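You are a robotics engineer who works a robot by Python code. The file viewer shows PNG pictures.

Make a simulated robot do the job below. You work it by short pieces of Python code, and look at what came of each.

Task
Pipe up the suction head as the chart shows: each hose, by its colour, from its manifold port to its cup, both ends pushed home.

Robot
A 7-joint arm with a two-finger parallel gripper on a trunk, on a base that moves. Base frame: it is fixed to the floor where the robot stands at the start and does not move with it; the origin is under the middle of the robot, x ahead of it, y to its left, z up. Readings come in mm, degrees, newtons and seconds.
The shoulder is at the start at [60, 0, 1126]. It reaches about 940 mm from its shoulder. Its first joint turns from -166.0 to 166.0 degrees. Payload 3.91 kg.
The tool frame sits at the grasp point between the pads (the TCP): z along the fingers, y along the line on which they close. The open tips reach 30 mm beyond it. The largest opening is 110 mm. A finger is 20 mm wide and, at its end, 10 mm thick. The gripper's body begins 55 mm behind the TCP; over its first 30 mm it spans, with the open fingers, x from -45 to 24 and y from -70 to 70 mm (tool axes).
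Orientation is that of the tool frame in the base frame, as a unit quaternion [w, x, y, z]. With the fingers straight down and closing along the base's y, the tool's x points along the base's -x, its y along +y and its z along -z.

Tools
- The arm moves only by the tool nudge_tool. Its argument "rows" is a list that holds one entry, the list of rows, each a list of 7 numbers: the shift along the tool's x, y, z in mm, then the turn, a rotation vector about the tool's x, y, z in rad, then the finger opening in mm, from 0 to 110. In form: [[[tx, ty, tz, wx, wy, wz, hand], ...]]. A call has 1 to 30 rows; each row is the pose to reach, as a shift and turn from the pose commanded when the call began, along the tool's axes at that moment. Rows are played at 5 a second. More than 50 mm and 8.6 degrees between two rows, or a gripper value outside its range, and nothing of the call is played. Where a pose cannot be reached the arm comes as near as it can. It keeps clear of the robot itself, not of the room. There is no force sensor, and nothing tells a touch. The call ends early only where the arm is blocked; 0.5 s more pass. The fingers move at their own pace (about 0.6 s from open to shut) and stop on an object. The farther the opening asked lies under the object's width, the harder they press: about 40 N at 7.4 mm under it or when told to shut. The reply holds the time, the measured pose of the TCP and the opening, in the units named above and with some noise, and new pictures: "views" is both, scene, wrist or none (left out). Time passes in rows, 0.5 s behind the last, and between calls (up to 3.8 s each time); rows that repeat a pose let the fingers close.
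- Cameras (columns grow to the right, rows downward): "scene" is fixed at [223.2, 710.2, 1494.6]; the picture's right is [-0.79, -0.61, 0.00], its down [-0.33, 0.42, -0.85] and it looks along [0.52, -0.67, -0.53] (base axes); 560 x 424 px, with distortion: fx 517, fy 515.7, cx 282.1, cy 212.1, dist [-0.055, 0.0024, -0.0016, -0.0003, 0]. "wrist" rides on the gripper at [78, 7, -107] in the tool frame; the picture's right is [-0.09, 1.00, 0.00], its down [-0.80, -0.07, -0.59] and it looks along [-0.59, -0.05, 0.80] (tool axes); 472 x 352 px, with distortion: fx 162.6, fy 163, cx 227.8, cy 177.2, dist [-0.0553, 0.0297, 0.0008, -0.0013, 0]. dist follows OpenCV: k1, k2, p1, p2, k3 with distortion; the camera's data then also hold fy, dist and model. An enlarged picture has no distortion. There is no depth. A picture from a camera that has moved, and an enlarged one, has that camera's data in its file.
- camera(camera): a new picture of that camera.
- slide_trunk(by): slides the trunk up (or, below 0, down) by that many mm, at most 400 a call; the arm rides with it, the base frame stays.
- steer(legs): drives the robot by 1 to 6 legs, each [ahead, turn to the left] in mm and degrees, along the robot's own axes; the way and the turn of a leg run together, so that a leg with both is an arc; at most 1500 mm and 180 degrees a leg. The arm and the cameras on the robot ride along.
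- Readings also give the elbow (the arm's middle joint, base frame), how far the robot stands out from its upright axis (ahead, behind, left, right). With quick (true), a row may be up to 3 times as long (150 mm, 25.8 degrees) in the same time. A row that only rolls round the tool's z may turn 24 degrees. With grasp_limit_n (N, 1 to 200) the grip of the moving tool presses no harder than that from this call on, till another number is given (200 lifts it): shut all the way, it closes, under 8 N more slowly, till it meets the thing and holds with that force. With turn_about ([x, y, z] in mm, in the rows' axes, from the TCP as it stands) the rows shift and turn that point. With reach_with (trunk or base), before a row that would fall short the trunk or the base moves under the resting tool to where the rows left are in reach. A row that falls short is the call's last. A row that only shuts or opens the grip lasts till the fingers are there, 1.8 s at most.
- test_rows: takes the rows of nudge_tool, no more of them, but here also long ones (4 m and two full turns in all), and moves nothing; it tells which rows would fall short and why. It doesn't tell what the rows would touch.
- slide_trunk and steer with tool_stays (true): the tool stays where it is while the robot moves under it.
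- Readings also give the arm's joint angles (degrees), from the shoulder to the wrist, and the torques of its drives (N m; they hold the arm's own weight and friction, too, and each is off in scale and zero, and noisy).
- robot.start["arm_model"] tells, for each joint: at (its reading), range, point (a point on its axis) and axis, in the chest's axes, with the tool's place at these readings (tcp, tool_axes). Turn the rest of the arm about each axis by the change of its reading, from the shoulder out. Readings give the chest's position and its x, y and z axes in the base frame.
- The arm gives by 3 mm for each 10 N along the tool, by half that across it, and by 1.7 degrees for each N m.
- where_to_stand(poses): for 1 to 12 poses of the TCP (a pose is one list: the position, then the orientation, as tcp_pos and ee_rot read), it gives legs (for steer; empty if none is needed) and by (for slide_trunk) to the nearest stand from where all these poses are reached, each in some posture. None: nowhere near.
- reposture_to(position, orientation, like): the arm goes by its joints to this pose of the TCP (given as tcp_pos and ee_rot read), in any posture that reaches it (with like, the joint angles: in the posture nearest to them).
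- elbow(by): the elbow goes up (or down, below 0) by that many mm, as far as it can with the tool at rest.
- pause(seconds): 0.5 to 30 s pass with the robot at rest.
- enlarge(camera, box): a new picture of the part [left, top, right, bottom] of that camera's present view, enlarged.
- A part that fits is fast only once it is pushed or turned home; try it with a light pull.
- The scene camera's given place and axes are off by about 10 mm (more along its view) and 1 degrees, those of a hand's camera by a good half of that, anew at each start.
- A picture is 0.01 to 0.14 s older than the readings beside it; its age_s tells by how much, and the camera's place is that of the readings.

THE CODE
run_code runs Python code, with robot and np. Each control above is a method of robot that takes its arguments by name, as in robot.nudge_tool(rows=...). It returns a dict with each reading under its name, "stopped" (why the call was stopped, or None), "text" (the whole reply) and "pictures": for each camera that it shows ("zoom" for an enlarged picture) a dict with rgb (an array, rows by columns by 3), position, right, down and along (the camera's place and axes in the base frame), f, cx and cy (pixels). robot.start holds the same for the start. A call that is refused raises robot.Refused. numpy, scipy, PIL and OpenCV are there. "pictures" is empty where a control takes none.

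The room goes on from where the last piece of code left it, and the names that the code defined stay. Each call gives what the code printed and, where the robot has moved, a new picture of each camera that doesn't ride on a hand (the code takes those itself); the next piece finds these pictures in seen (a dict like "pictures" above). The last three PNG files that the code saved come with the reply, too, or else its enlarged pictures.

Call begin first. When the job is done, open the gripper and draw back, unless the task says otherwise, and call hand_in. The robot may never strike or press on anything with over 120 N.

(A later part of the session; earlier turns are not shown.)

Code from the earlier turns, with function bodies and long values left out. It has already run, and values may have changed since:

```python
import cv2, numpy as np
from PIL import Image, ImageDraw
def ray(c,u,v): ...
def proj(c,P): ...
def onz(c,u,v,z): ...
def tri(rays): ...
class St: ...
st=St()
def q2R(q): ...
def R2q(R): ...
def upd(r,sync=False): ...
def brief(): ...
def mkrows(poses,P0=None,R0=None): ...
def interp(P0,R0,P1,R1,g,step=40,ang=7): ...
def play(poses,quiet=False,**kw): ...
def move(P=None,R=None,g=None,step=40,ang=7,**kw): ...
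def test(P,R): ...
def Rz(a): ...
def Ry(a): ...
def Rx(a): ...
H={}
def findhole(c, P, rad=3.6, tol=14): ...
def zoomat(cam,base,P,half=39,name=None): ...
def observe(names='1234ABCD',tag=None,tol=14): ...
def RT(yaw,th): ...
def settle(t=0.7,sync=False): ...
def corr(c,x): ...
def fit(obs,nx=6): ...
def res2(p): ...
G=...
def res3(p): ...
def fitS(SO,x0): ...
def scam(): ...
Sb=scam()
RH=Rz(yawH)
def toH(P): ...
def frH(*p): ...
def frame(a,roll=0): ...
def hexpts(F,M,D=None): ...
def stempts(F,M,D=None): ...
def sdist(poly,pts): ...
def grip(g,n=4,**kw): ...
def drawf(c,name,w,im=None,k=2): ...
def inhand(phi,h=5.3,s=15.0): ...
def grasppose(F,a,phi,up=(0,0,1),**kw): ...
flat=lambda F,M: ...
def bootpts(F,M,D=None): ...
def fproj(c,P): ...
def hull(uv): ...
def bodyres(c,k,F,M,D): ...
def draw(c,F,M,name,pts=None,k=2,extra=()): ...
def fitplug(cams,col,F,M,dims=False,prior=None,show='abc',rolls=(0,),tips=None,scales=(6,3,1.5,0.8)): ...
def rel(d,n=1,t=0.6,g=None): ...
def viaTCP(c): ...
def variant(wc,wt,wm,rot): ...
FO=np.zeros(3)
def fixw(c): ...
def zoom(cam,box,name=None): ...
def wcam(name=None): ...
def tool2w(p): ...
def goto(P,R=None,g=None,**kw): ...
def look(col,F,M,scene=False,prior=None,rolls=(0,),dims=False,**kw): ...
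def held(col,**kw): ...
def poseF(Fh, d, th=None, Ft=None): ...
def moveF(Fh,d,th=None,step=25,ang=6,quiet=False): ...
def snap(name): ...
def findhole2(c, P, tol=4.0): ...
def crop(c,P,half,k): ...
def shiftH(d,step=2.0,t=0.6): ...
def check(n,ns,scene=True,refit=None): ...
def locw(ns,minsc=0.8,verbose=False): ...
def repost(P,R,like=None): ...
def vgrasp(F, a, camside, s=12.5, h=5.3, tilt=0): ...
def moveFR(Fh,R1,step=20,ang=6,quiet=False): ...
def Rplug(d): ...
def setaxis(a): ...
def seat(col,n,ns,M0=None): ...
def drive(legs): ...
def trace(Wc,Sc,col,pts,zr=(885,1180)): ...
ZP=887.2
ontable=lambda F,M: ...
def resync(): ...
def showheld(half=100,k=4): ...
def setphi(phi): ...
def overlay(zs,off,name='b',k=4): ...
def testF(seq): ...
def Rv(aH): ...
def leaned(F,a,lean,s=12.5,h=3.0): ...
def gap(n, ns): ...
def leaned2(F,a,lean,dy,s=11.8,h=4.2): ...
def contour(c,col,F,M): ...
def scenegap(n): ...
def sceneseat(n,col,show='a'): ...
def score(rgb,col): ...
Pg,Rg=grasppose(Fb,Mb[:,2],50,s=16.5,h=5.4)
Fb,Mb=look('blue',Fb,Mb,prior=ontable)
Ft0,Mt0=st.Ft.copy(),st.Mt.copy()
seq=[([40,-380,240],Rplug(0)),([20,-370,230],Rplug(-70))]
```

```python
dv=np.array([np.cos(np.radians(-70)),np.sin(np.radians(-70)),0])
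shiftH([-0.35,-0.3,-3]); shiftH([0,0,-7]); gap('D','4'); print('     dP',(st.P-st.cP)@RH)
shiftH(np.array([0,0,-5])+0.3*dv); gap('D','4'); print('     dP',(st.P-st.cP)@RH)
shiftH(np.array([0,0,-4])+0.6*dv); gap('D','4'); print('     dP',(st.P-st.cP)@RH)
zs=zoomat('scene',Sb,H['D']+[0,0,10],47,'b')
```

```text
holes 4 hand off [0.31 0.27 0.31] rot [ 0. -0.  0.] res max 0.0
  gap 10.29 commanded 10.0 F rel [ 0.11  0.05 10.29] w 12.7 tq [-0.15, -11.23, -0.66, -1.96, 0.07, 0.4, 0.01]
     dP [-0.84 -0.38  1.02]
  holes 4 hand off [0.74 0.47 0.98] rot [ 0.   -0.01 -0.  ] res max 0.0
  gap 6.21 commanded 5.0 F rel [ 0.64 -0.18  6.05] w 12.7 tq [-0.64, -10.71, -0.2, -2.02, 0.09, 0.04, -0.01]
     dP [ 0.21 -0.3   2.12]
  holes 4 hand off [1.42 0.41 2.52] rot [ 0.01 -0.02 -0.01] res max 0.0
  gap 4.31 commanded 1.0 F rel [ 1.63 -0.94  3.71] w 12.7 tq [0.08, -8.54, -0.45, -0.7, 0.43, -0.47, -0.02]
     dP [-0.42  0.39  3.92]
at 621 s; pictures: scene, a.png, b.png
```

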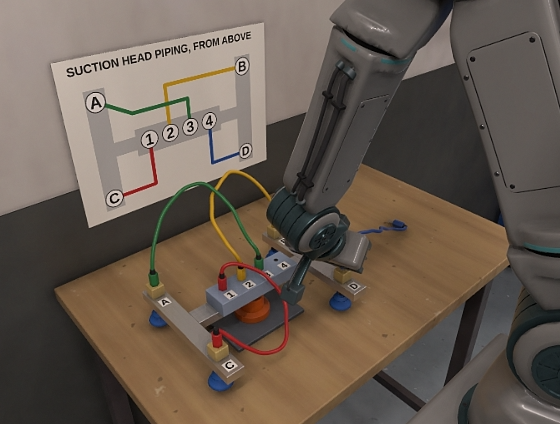

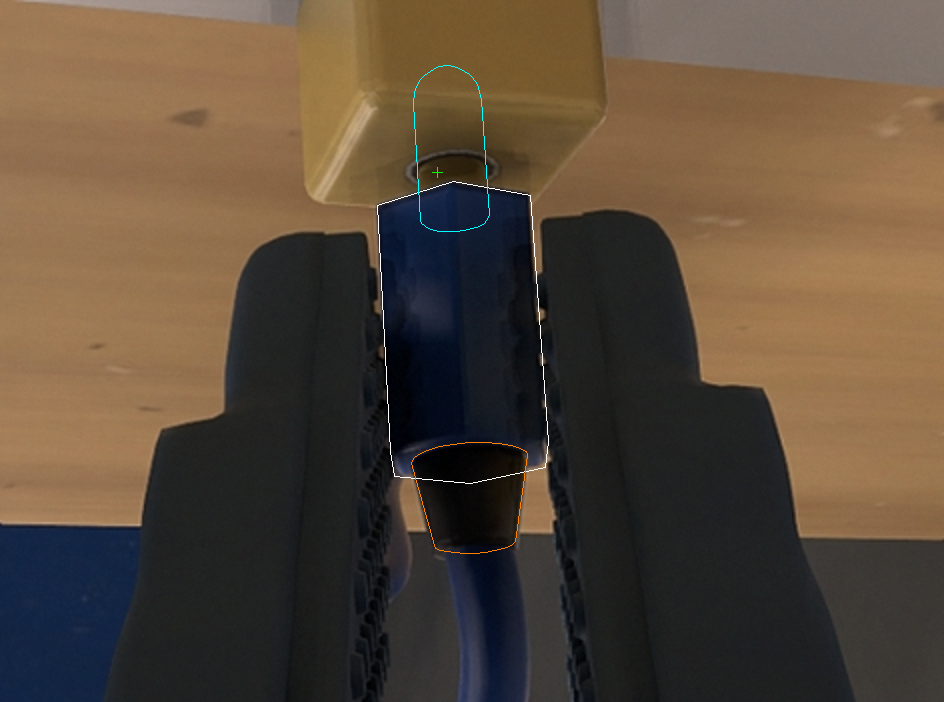

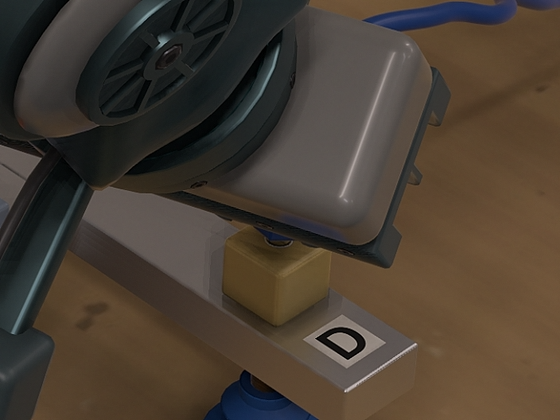

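```python
for d_ in (np.array([0,0,-2.5])+0.4*dv,[0,0,-2.5],[0,0,-1.5],[0,0,-1.0]):
    shiftH(d_); gap('D','4'); print('     dP',(st.P-st.cP)@RH)
```

```text
holes 4 hand off [1.18 0.66 1.81] rot [ 0.01 -0.01 -0.  ] res max 0.0
  gap 1.1 commanded -1.5 F rel [ 1.49 -1.05  0.47] w 12.7 tq [-0.25, -9.21, -0.34, -1.66, 0.15, -0.46, 0.04]
     dP [-1.95  0.62  2.82]
  holes 4 hand off [1.62 0.57 2.97] rot [ 0.01 -0.02 -0.01] res max 0.0
  gap -0.06 commanded -4.0 F rel [ 1.94 -1.23 -0.81] w 12.7 tq [-0.19, -8.53, -0.19, -1.31, 0.29, -0.78, 0.02]
     dP [-1.28  1.96  4.02]
  holes 4 hand off [2.01 0.54 3.97] rot [ 0.02 -0.03 -0.01] res max 0.0
  gap -0.36 commanded -5.5 F rel [ 2.39 -1.38 -1.23] w 12.7 tq [-0.16, -7.19, 0.07, -0.35, 0.55, -1.32, 0.02]
     dP [-1.41  2.14  5.32]
  holes 4 hand off [2.21 0.36 4.72] rot [ 0.02 -0.03 -0.01] res max 0.0
  gap -0.42 commanded -6.5 F rel [ 2.76 -1.59 -1.42] w 12.7 tq [0.24, -6.0, -0.15, 1.0, 0.92, -1.42, 0.01]
     dP [-1.53  2.22  6.22]
at 625 s; pictures: scene, a.png
```

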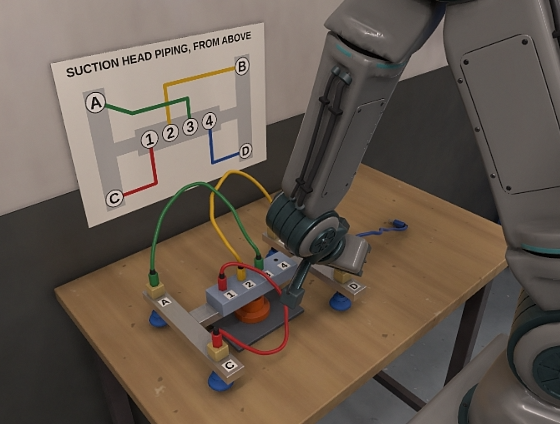

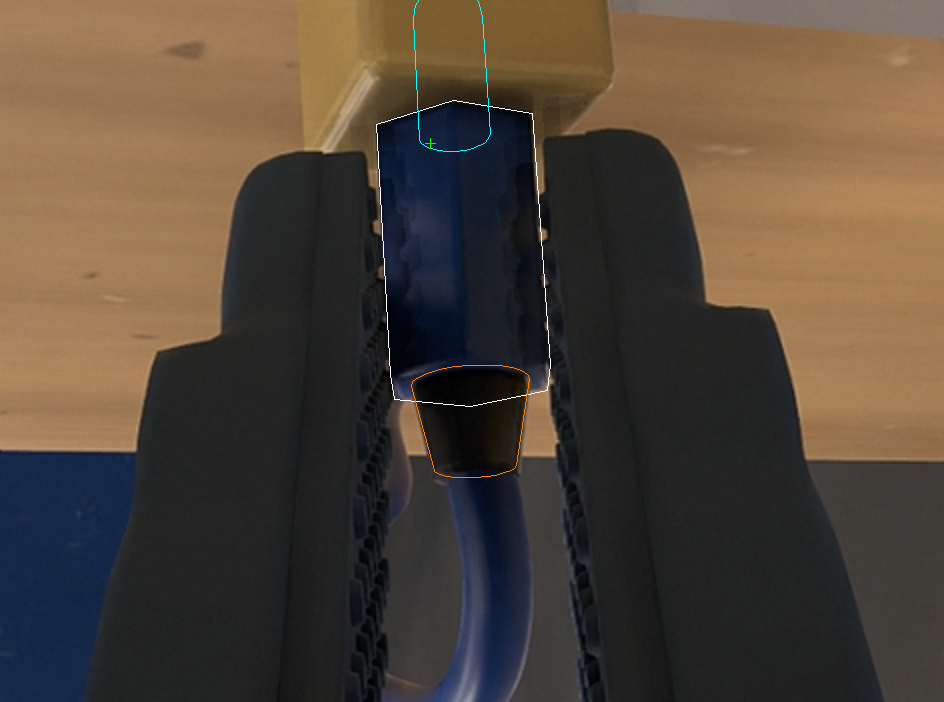

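```python
shiftH(np.array([0,0,6.5+2.3])-1.3*dv); gap('D','4'); print('     dP',(st.P-st.cP)@RH)
shiftH([0,0,-2.3])
grip(26,4); move(st.cP-st.cR[:,2]*25+[0,0,6],step=10)
move(st.cP+[0,0,120],step=25)
move(frH(-30,-260,210),RT(-60,10)); move(frH(10,-360,130),RT(-30,0)); settle(0.7)
W=wcam('c'); sceneseat('D','blue').save('b.png')
Pf=onz(Sb,398,226,887); print(toH(Pf)); zb=zoomat('wrist',W,Pf,39,'a')
```

```text
holes 4 hand off [-0.43  0.71 -1.8 ] rot [-0.01  0.01  0.01] res max 0.0
  gap 0.03 commanded 2.3 F rel [-0.79  0.59  0.39] w 12.7 tq [-0.24, -14.54, -1.01, -5.31, -0.8, 1.29, -0.02]
     dP [-0.72  0.65 -2.08]
t 629.5 P [561.7 159.7 995.3] dP [-0.59  1.07  0.02] dR [0.14 0.09 0.1 ] w 25.7 J [-18.6, 20.1, -4.5, 141.5, -73.5, 41.2, 151.7] stop None
t 630.6 P [ 557.8  174.7 1019.5] dP [-1.69 -0.09 -0.65] dR [ 0.19 -0.01  0.06] w 25.7 J [-19.9, 15.7, -2.5, 141.4, -67.0, 44.5, 146.3] stop None
t 632.0 P [ 557.9  173.9 1138.2] dP [-1.59 -0.89 -1.95] dR [0.22 0.02 0.13] w 25.7 J [-18.7, -1.2, -1.2, 134.6, -50.9, 57.5, 120.6] stop None
t 633.7 P [ 595.3   -4.2 1178.1] dP [-1.34  0.56  0.07] dR [ 0.16 -0.28  0.31] w 25.7 J [4.2, 8.8, -22.8, 107.5, -0.3, 55.1, 23.8] stop None
t 635.1 P [ 618.3 -110.5 1096.5] dP [-0.05 -0.24 -1.53] dR [ 0.16 -0.28 -0.02] w 25.7 J [22.3, 29.9, -16.8, 90.3, 9.8, 61.2, -21.3] stop None
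fit cost 96.2 med 0.28 F [566.32 137.82 962.75] H [ -85.01 -125.01   -5.28] axis [ 0.    0.01 -1.  ] corner [0.64 0.77 0.01] {}
   gap D 0.72
[  -1.51 -391.25  -81.03]
at 636 s; pictures: scene, c.png, b.png, a.png
```

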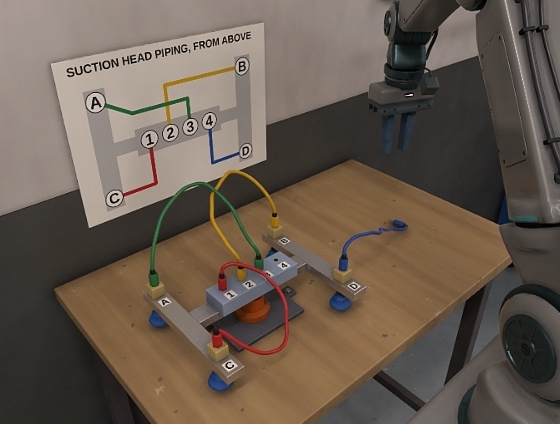

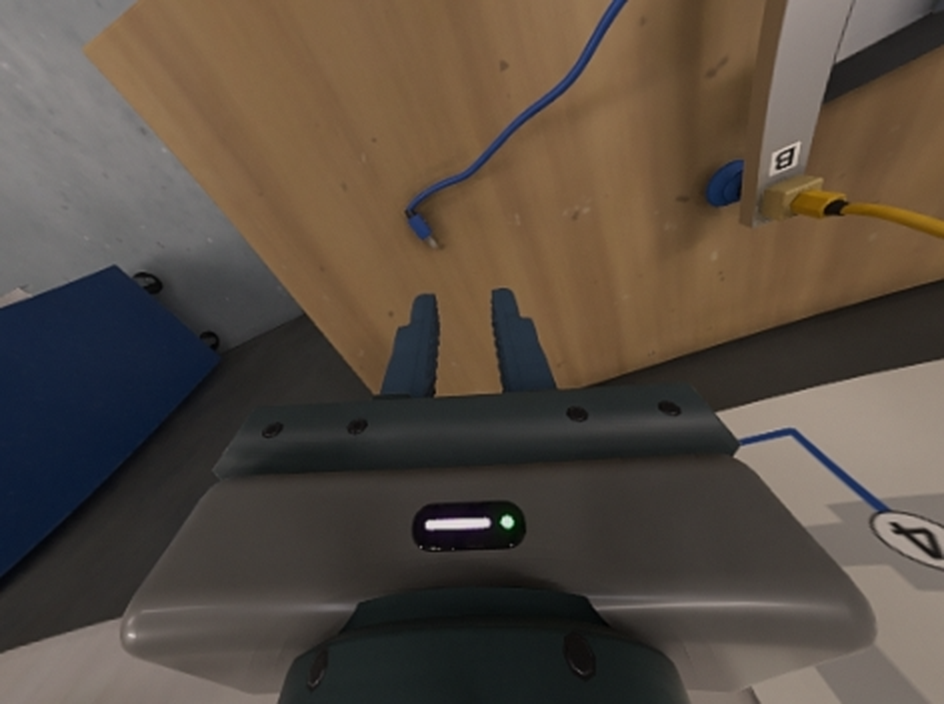

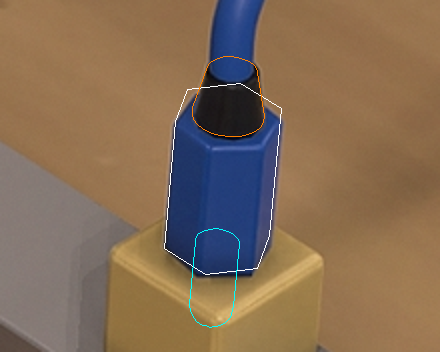

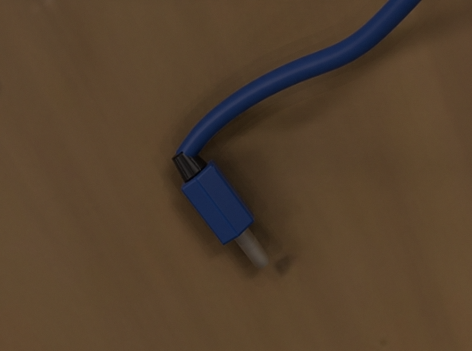

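```python
import inspect
W=wcam('W'); snap('S')
print(Pf,toH(Pf), ZP)
a0=RH@np.array([1,0.1,0]); 
Fb,Mb=look('blue',Pf+a0*3,frame(a0),prior=ontable,rolls=(0,20,40))
print(toH(Fb), Mb[:,2]@RH)
Image.fromarray(W['rgb']).resize((944,704)).save('W.png')
```

```text
[ 601.51 -138.98  887.  ] [  -1.51 -391.25  -81.03] 887.2
fit cost 284.6 med 3.14 F [ 603.14 -135.19  887.2 ] H [  -0.57 -387.22  -80.83] axis [0.98 0.2  0.  ] corner [-0.2   0.96 -0.22] {}
 in tool [  1.29 -29.74 210.75] axis [-0.75  0.67  0.  ] phi 179.7
[  -0.57 -387.22  -80.83] [0.93 0.37 0.  ]
at 636 s; pictures: S.png, a.png, W.png
```

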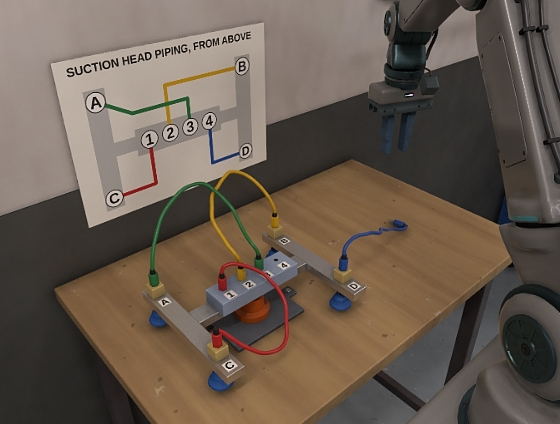

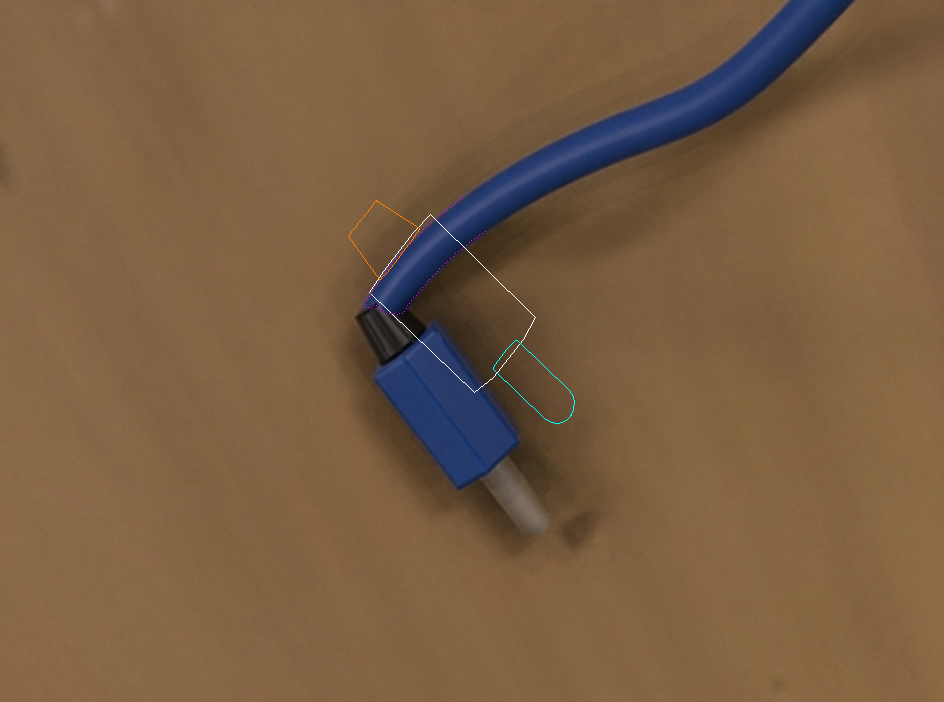

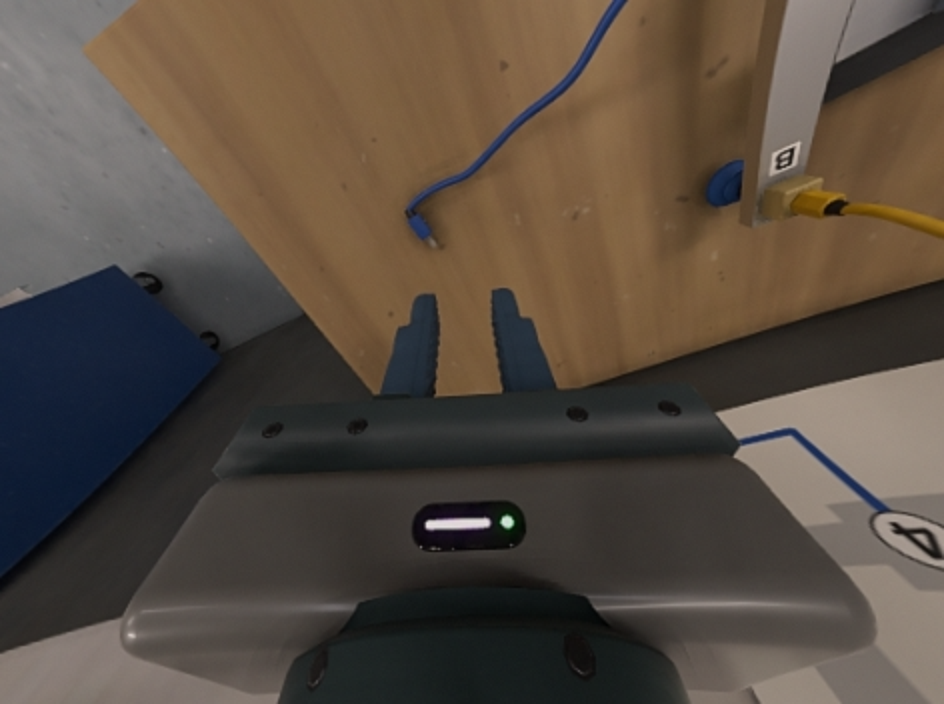

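```python
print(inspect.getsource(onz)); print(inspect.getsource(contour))
z=st.cs[0]; print(z['rgb'].shape)
k=z['rgb'].shape[1]/944
pF=onz(z,np.array([491,464])*k,ZP); pB=onz(z,np.array([378,312])*k,ZP)
a0=(pF-pB); a0/=np.linalg.norm(a0); print(toH(pF),a0@RH)
Fb,Mb=look('blue',pF,frame(a0),prior=ontable,rolls=(0,20,40))
print(toH(Fb), Mb[:,2]@RH)
```

```text
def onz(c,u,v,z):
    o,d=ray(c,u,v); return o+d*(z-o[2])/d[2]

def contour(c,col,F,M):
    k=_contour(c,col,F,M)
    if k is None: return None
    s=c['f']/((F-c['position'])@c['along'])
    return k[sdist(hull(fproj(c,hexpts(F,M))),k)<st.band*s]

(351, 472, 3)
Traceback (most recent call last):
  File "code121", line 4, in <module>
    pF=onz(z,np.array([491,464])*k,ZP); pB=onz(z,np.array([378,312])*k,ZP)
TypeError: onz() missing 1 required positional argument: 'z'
at 636 s; pictures: none, as the robot has not moved
```

```python
pF=onz(z,491*k,464*k,ZP); pB=onz(z,378*k,312*k,ZP)
a0=(pF-pB); a0/=np.linalg.norm(a0); print(toH(pF),a0@RH)
Fb,Mb=look('blue',pF,frame(a0),prior=ontable,rolls=(0,20,40))
print(toH(Fb), Mb[:,2]@RH)
```

```text
[  13.87 -397.3   -80.83] [0.98 0.18 0.  ]
fit cost 43.5 med 0.16 F [ 614.43 -147.73  887.2 ] H [  12.76 -397.58  -80.83] axis [1.   0.01 0.  ] corner [-0.01  0.94  0.34] {}
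 in tool [-14.78 -34.92 210.79] axis [-0.86  0.51  0.  ] phi 179.7
[  12.76 -397.58  -80.83] [0.98 0.18 0.  ]
at 636 s; pictures: a.png
```

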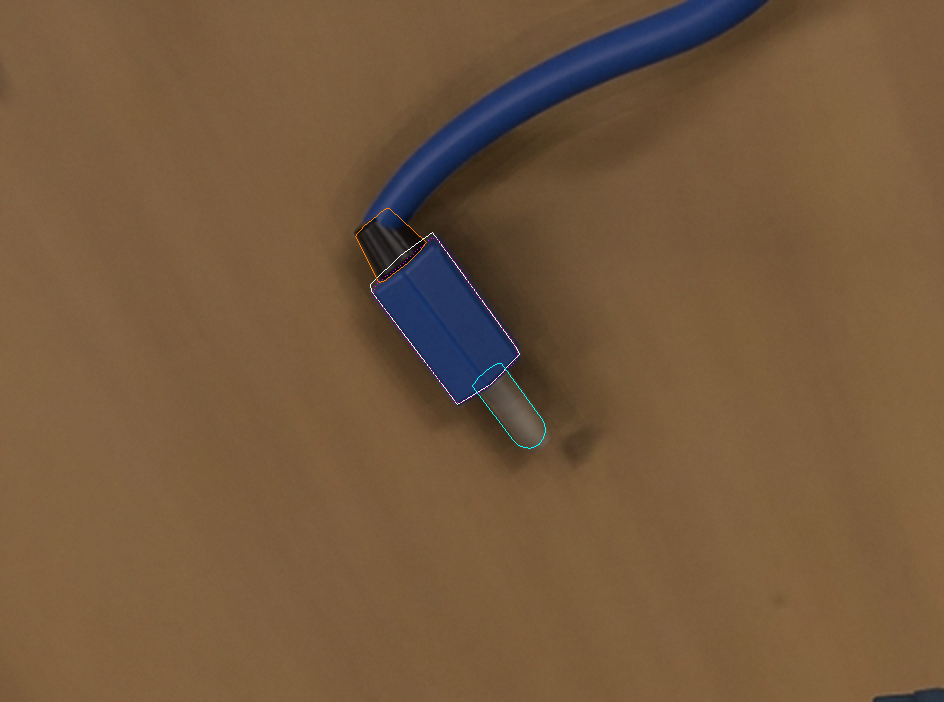

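```python
ab=Mb[:,2].copy(); ab[2]=0; ab/=np.linalg.norm(ab)
Pg,Rg=grasppose(Fb,ab,50,s=16.5,h=5.2)
print(toH(Pg),Rg@np.array([0,0,1.]))
Ph=Pg-Rg[:,2]*40+[0,0,60]
seq=[(st.cP,RT(-80,0),30),(st.cP,RT(-130,0),30),(st.cP,RT(-179,0),30),(Ph+[0,0,40],Rg,30),(Ph,Rg,30),(Pg,Rg,30)]
print(robot.test_rows(rows=[mkrows(seq)])['text'])
print(robot.start['arm_model'])
print(st.r['chest'] if 'chest' in st.r else st.r.keys())
```

```text
[ -19.73 -403.67  -59.08] [ 0.77  0.01 -0.64]
every row is in reach
{'at': [27.17, 5.4, -11.0, 99.21, 1.07, 75.49, -38.39], 'range': [[-164.0, 164.0], [-84.0, 118.0], [-147.0, 147.0], [2.0, 147.0], [-164.0, 164.0], [-115.0, 115.0], [-172.0, 172.0]], 'point': [[60.0, 0.0, -159.9], [60.0, 0.0, 0.1], [69.5, -4.9, 113.6], [121.4, -39.6, 374.9], [214.2, -112.3, 383.4], [394.8, -255.4, 323.8], [394.8, -255.4, 253.8]], 'axis': [[0.0, 0.0, -1.0], [0.4567, 0.8896, 0.0], [0.0837, -0.043, 0.9956], [0.6172, 0.7866, -0.0179], [0.7589, -0.6012, -0.2505], [0.621, 0.7838, 0.0001], [0.0001, 0.0001, -1.0]], 'slides': [False, False, False, False, False, False, False], 'tcp': [394.8, -255.3, 118.8], 'tool_axes': [[-1.0, -0.0001, -0.0001], [-0.0001, 1.0, 0.0001], [0.0001, 0.0001, -1.0]]}
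dict_keys(['stopped', 'text', 'time_s', 'tcp_pos', 'ee_rot', 'gripper_width', 'joint angles', 'joint torques', 'elbow', 'trunk travel left (down, up)', 'robot x, y, heading', 'stands out', 'chest position', 'chest axes', 'pictures'])
at 636 s; pictures: scene
```

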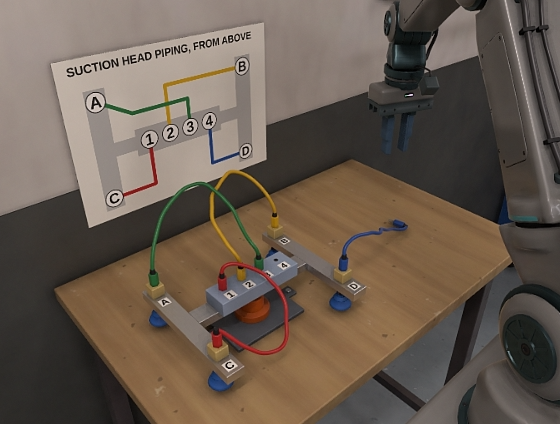

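```python
move(st.cP,RT(-105,0),30,ang=8,quiet=True)
move(st.cP,RT(-179,0),30,ang=8)
move(Ph+[0,0,60],Rg,30,step=20,ang=5)
print(st.r['elbow'],toH(st.r['elbow']))
```

```text
t 640.5 P [ 617.9 -110.  1097.8] dP [-0.45  0.26 -0.23] dR [-0.12  0.11 -0.2 ] w 30.0 J [1.4, 37.5, -49.1, 90.1, 30.1, 66.4, 112.7] stop None
t 643.1 P [ 550.7 -148.2 1054. ] dP [-0.04  0.03 -0.66] dR [-0.29  0.1   0.17] w 30.0 J [34.9, 30.5, -28.9, 116.3, 86.1, 59.2, 46.4] stop None
[371.7, 96.3, 1438.7] [-269.25 -200.24  470.67]
at 643 s; pictures: scene
```

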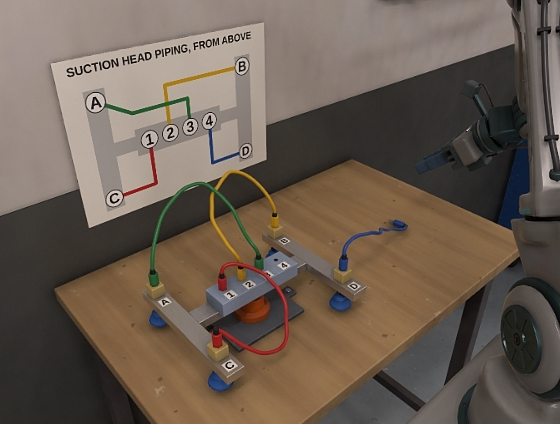

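```python
goto(Pg-Rg[:,2]*25+[0,0,25],Rg,30,step=15)
Fb,Mb=look('blue',Fb,Mb,scene=True,prior=ontable,rolls=(0,20,40))
W=wcam(); Image.fromarray(W['rgb']).resize((944,704)).save('W.png')
```

```text
t 645.6 P [ 562.5 -148.1  949.5] dP [ 0.27  0.04 -0.51] dR [-0.19  0.2   0.22] w 30.0 J [37.9, 43.7, -23.8, 115.8, 98.4, 59.0, 32.4] stop None
fit cost 383.8 med 0.36 F [ 614.22 -146.62  887.22] H [  12.36 -396.52  -80.81] axis [ 1.    0.01 -0.  ] corner [-0.01  0.87  0.48] {}
 in tool [-14.44  -1.31  80.24] axis [ 0.65 -0.    0.76] phi 49.8
at 646 s; pictures: scene, a.png, b.png, W.png
```

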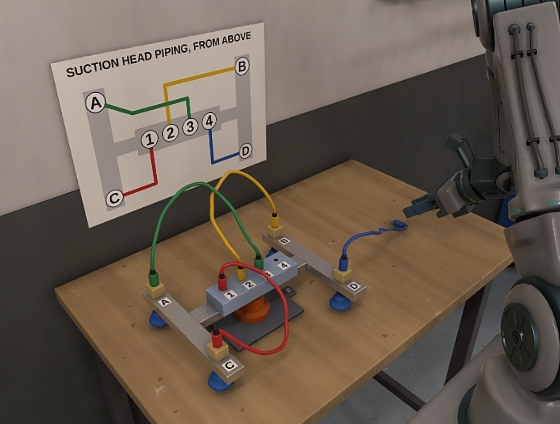

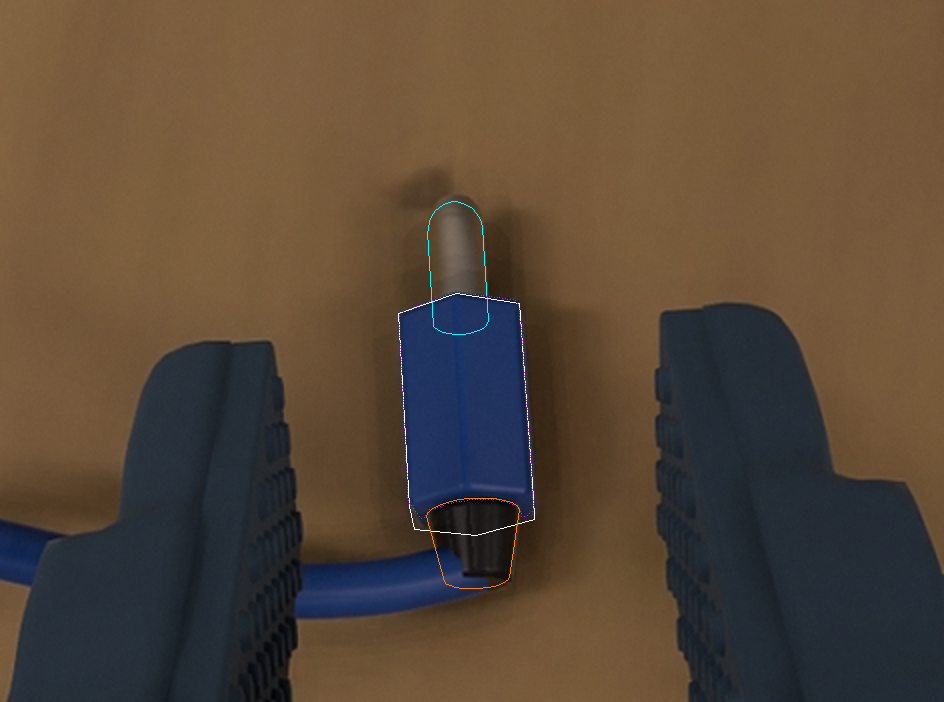

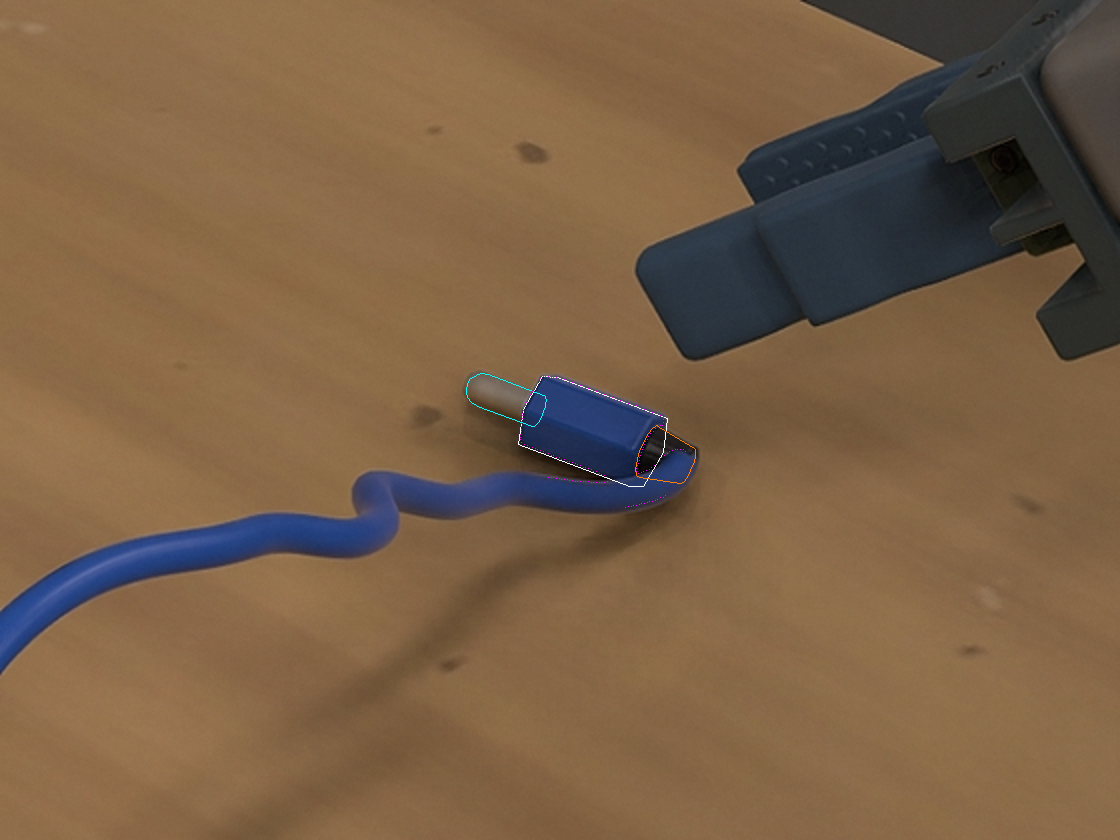

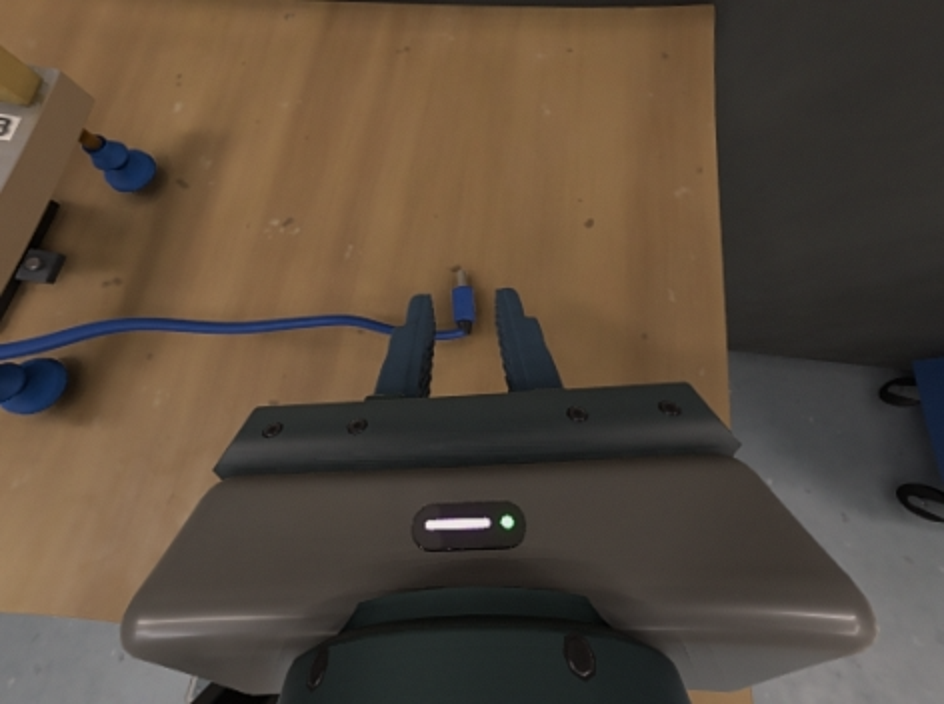

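```python
ab=Mb[:,2].copy(); ab[2]=0; ab/=np.linalg.norm(ab)
Pg,Rg=grasppose(Fb,ab,50,s=16.5,h=5.2)
move(Pg+[0,0,18],Rg,22,step=10,quiet=True)
goto(Pg+[0,0,2],Rg,22,step=4)
Fb2,Mb2=look('blue',Fb,Mb,scene=False,prior=ontable,rolls=(0,20,40))
zs=zoomat('scene',Sb,Fb,47); draw(zs,Fb2,Mb2,'b')
```

```text
t 648.1 P [ 582.  -147.1  909.4] dP [ 0.83 -0.14 -1.56] dR [-0.19  0.2   0.08] w 21.9 J [37.6, 49.2, -21.3, 113.4, 103.4, 58.1, 29.0] stop None
fit cost 185.0 med 0.58 F [ 614.42 -147.86  887.2 ] H [  12.77 -397.71  -80.83] axis [1.   0.01 0.  ] corner [-0.   -0.05  1.  ] {}
 in tool [ 3.25  1.16 40.73] axis [ 0.65 -0.    0.76] phi 49.8
at 648 s; pictures: scene, a.png, b.png
```

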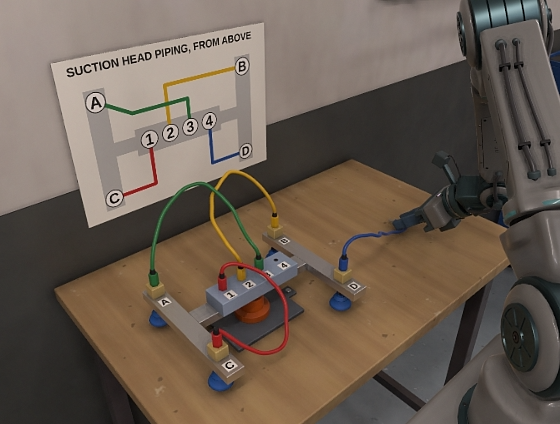

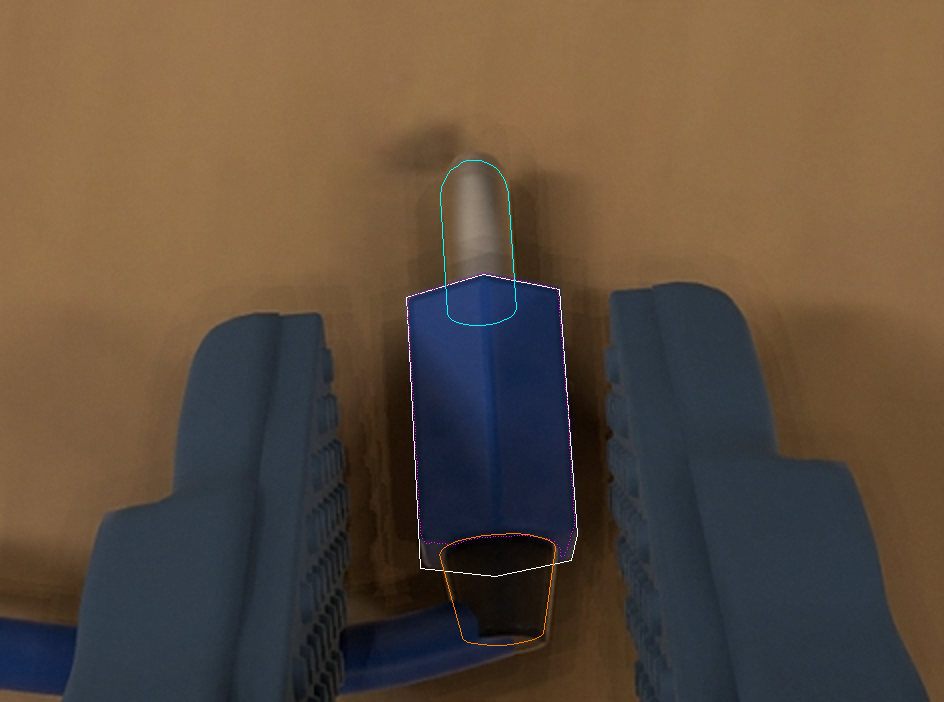

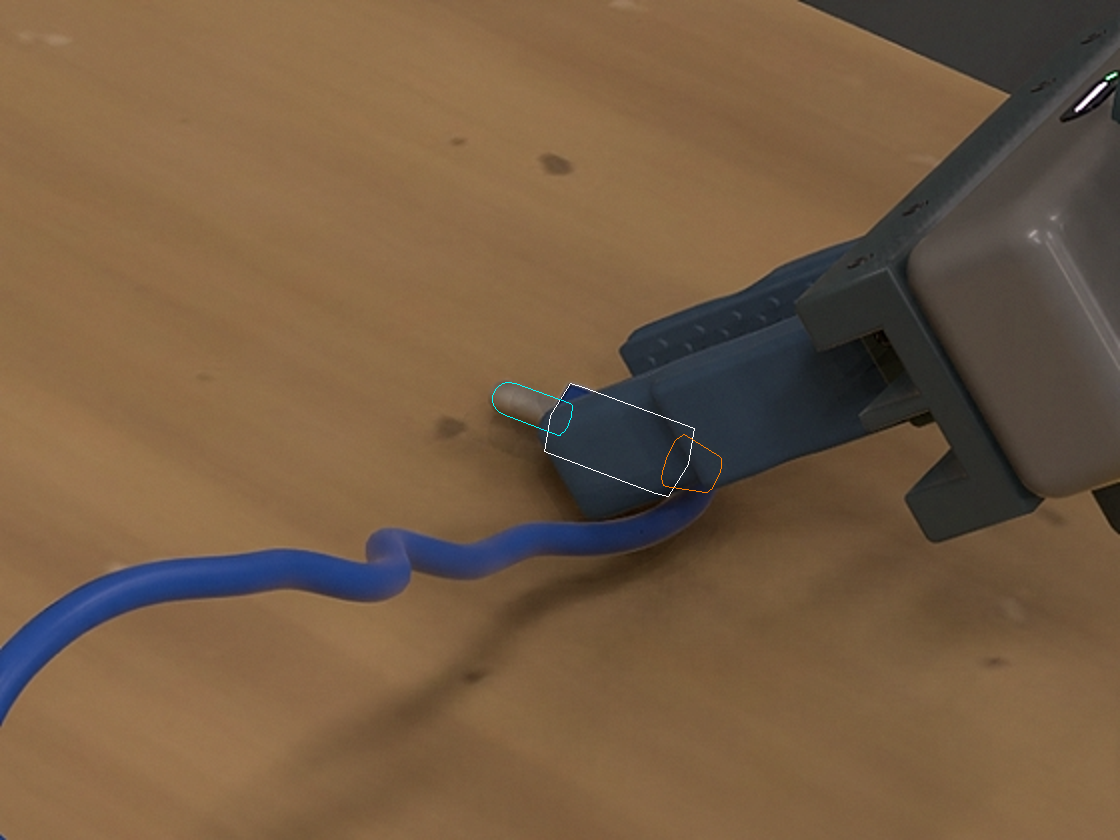

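```python
print(FO)
Fb,Mb=Fb2,Mb2
Pg,Rg=grasppose(Fb,ab,50,s=16.5,h=5.2)
goto(Pg,Rg,22,step=2)
Fb2,Mb2=look('blue',Fb,Mb,scene=False,prior=ontable)
z0=st.cs[0]; Ft0,Mt0=st.Ft.copy(),st.Mt.copy()
grip(16,2); grip(0,5); settle(0.5); brief()
b=wcam(); z1=zoomat('wrist',b,Fb2-4*Mb2[:,2]); draw(z1,Fb2,Mb2,'b')
```

```text
[0. 0. 0.]
t 649.3 P [ 581.3 -147.7  908.9] dP [-0.07  0.5  -0.04] dR [-0.19  0.2   0.08] w 21.9 J [37.7, 49.5, -21.3, 113.1, 103.3, 58.1, 29.0] stop None
fit cost 311.0 med 0.53 F [ 614.55 -149.41  887.2 ] H [  13.17 -399.21  -80.83] axis [1. 0. 0.] corner [-0.   -0.03  1.  ] {}
 in tool [ 4.76  1.46 39.38] axis [0.65 0.01 0.76] phi 49.8
t 650.1 P [ 581.3 -147.8  908.8] dP [-0.07  0.4  -0.14] dR [-0.19  0.2   0.08] w 15.9 J [37.7, 49.5, -21.3, 113.1, 103.3, 58.1, 29.0] stop None
t 651.5 P [ 581.4 -147.9  908.7] dP [ 0.03  0.3  -0.24] dR [-0.19  0.2   0.08] w 13.5 J [37.7, 49.5, -21.3, 113.1, 103.3, 58.1, 29.0] stop None
t 652.0 P [ 581.4 -147.9  908.7] dP [ 0.03  0.3  -0.24] dR [-0.19  0.2   0.08] w 13.5 J [37.7, 49.5, -21.3, 113.1, 103.3, 58.1, 29.0] stop None
at 652 s; pictures: scene, a.png, b.png
```

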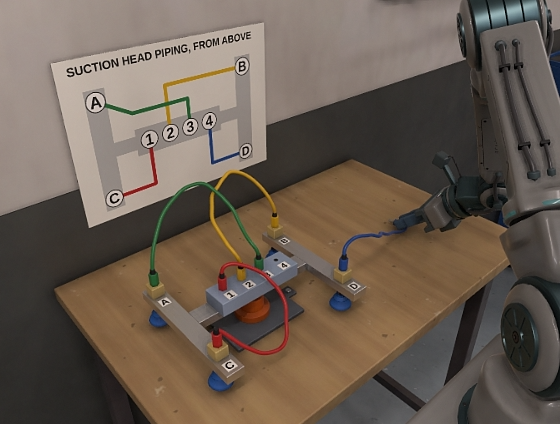

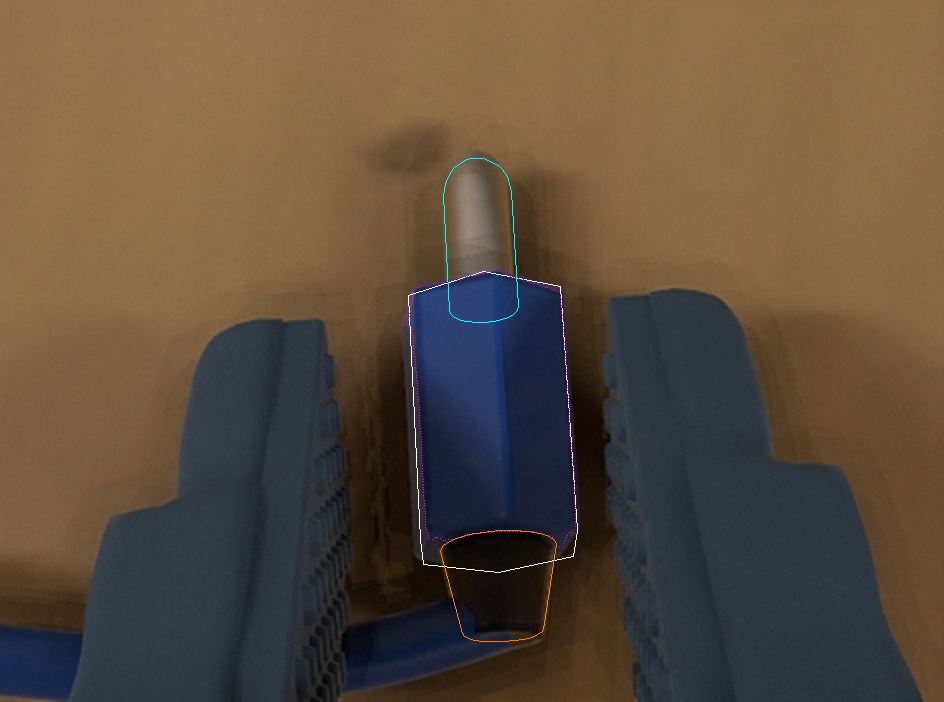

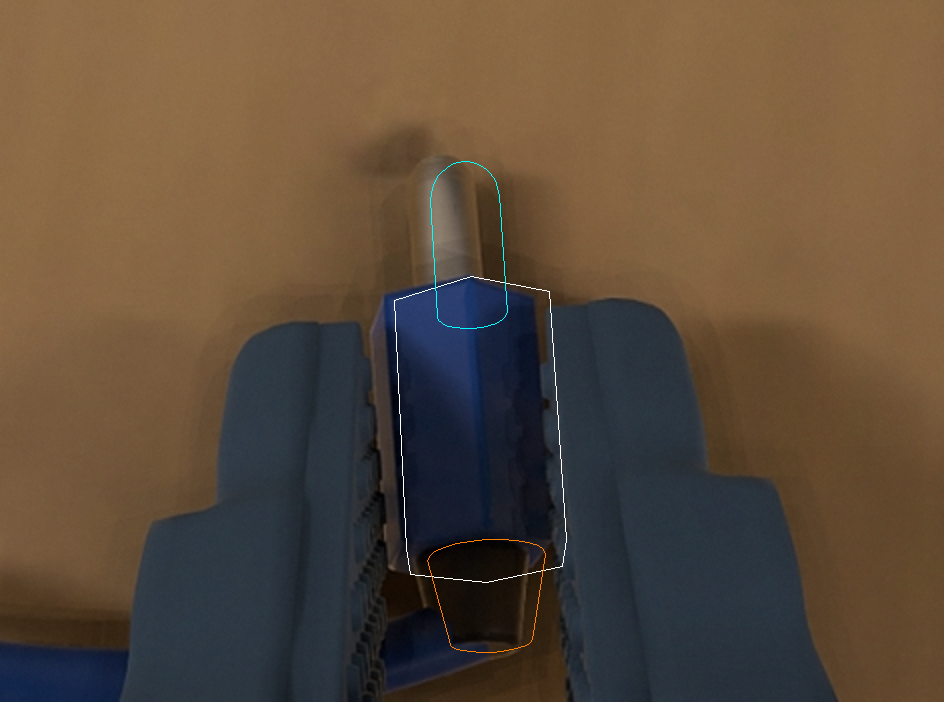

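```python
st.Ft=Ft0*[1,0,1]; st.Mt=Mt0.copy(); setphi(49.3)
move(st.cP+[0,0,10],step=3,quiet=True)
goto(st.cP+RH@np.array([0,25,70]),step=10)
showheld(130,4)
print(st.Ft)
```

```text
t 656.0 P [ 584.2 -123.3  988.7] dP [-1.58  0.29 -0.24] dR [-0.24  0.1  -0.08] w 13.5 J [33.4, 37.3, -23.9, 118.7, 97.6, 55.6, 36.8] stop None
[ 4.76  0.   39.38]
at 657 s; pictures: scene, a.png, b.png
```

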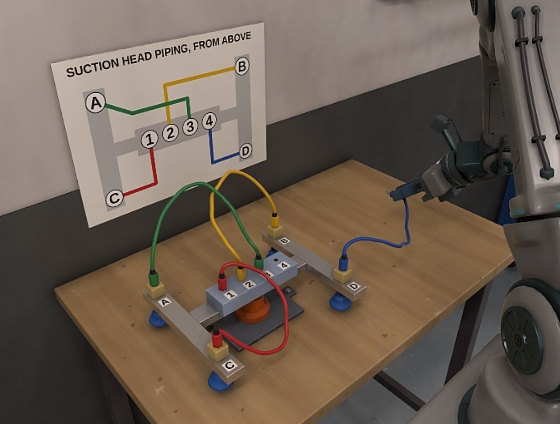

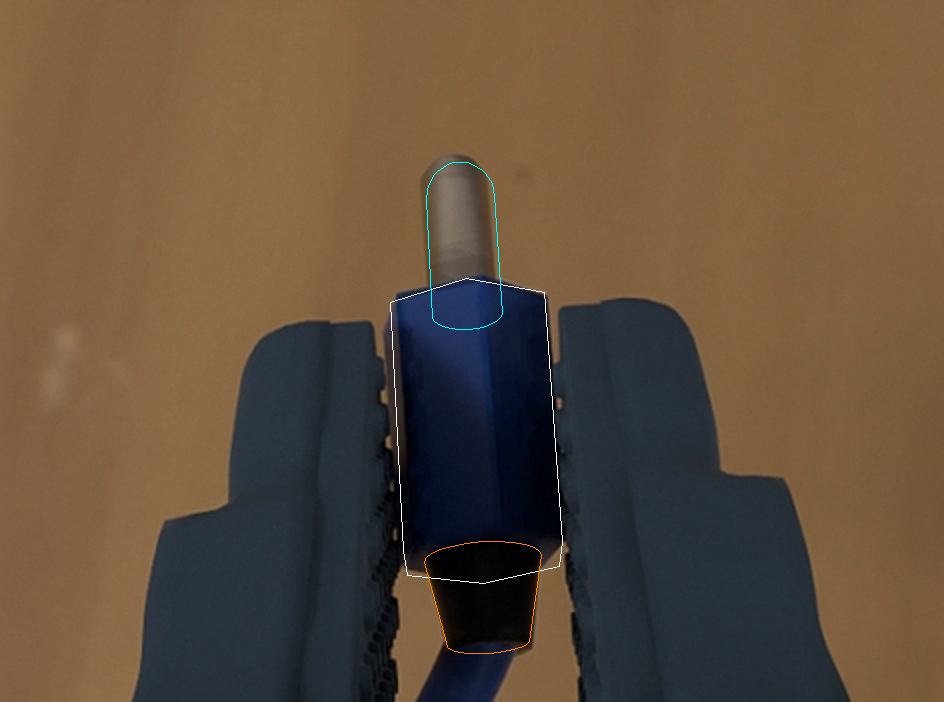

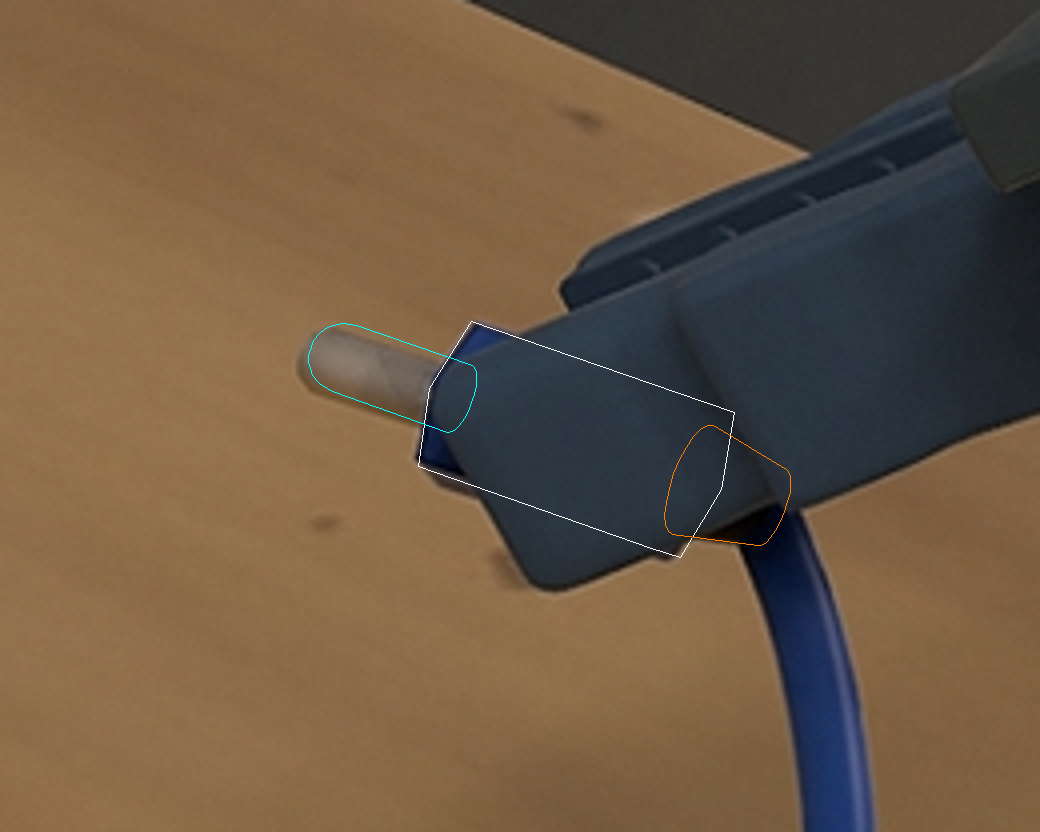

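```python
yw=np.degrees(np.arctan2(ab[1],ab[0]))-180
moveFR([0,-320,90],Rg,step=20,quiet=True)
moveFR([-20,-280,200],RT(yw,0),step=20,ang=6)
print(toH(st.r['elbow']))
Rin=Rplug(88)
print(testF([([-20,-280,200],RT(y,0)) for y in (-120,-60,0,40,78)]+[([-10,-160,150],Rin),([0,-54,60],Rin),([0,-54,0],Rin)]))
```

```text
t 660.4 P [ 597.6  -25.5 1206.2] dP [-0.58  0.76 -1.21] dR [-0.12  0.11 -0.02] w 13.5 J [-1.3, 16.3, -36.7, 94.8, 10.1, 72.2, 132.4] stop None
[-306.7   -77.52  513.47]
would fall short: row 4, 5, 6, 7, 8 (row 4: joint 6, 7 at its end (1 is at the shoulder); short by 1.0 mm and 55.0 degrees; another posture of the arm reaches the last pose; with reach_with the robot looks for a place from which the rows are in reach)
at 660 s; pictures: scene
```

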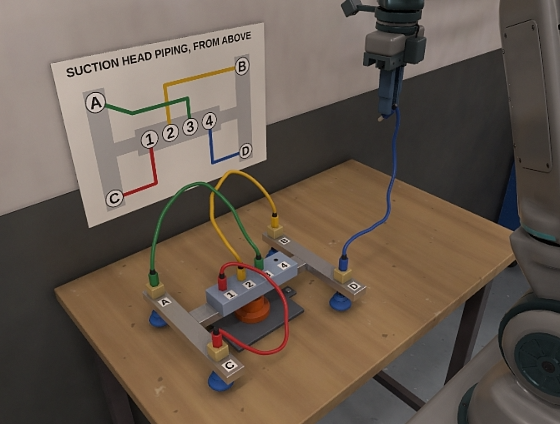

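```python
Fh=[-20,-280,200]
moveFR(Fh,RT(-110,0),ang=8,quiet=True)
moveFR(Fh,RT(-40,0),ang=8)
print(testF([(Fh,RT(y,0)) for y in (0,40,78)]+[([-10,-160,150],Rin),([0,-54,60],Rin),([0,-54,0],Rin)]))
zs=zoomat('scene',Sb,tool2w(st.Ft),70,'zs')
```

```text
t 664.9 P [ 606.5  -29.1 1205.5] dP [-0.1   0.18 -1.91] dR [-0.15 -0.07 -0.24] w 13.5 J [15.7, 15.4, -15.4, 93.1, 4.3, 72.0, -1.4] stop None
every row is in reach
at 665 s; pictures: scene, zs.png
```

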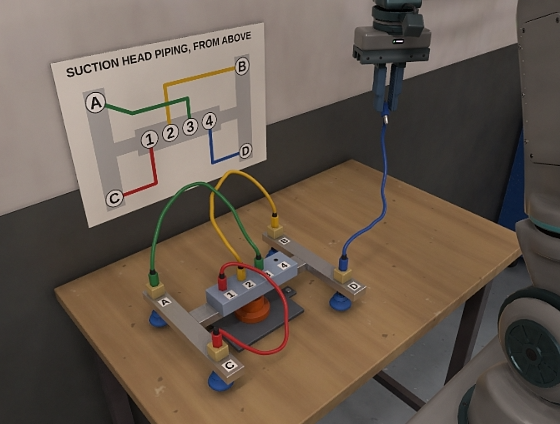

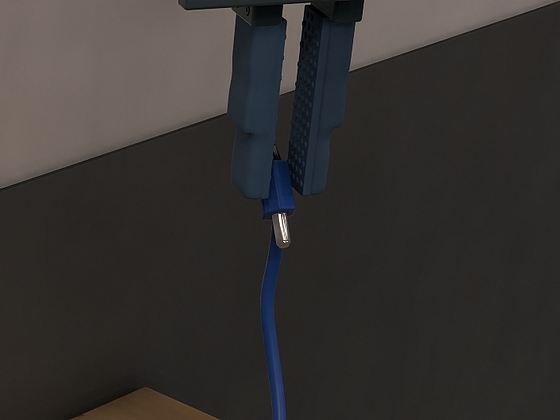

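```python
moveFR(Fh,RT(20,0),ang=8,quiet=True)
moveFR(Fh,RT(78,0),ang=8)
zs=zoomat('scene',Sb,frH(-40,-220,110),130,'zs')
W=wcam(); Image.fromarray(W['rgb']).resize((944,704)).save('W.png')
```

```text
t 668.9 P [ 603.6  -20.6 1205.9] dP [-0.34  0.96 -1.51] dR [0.02 0.16 0.07] w 13.5 J [28.1, 14.1, 0.6, 94.3, -0.2, 71.8, -115.2] stop None
at 669 s; pictures: scene, zs.png, W.png
```

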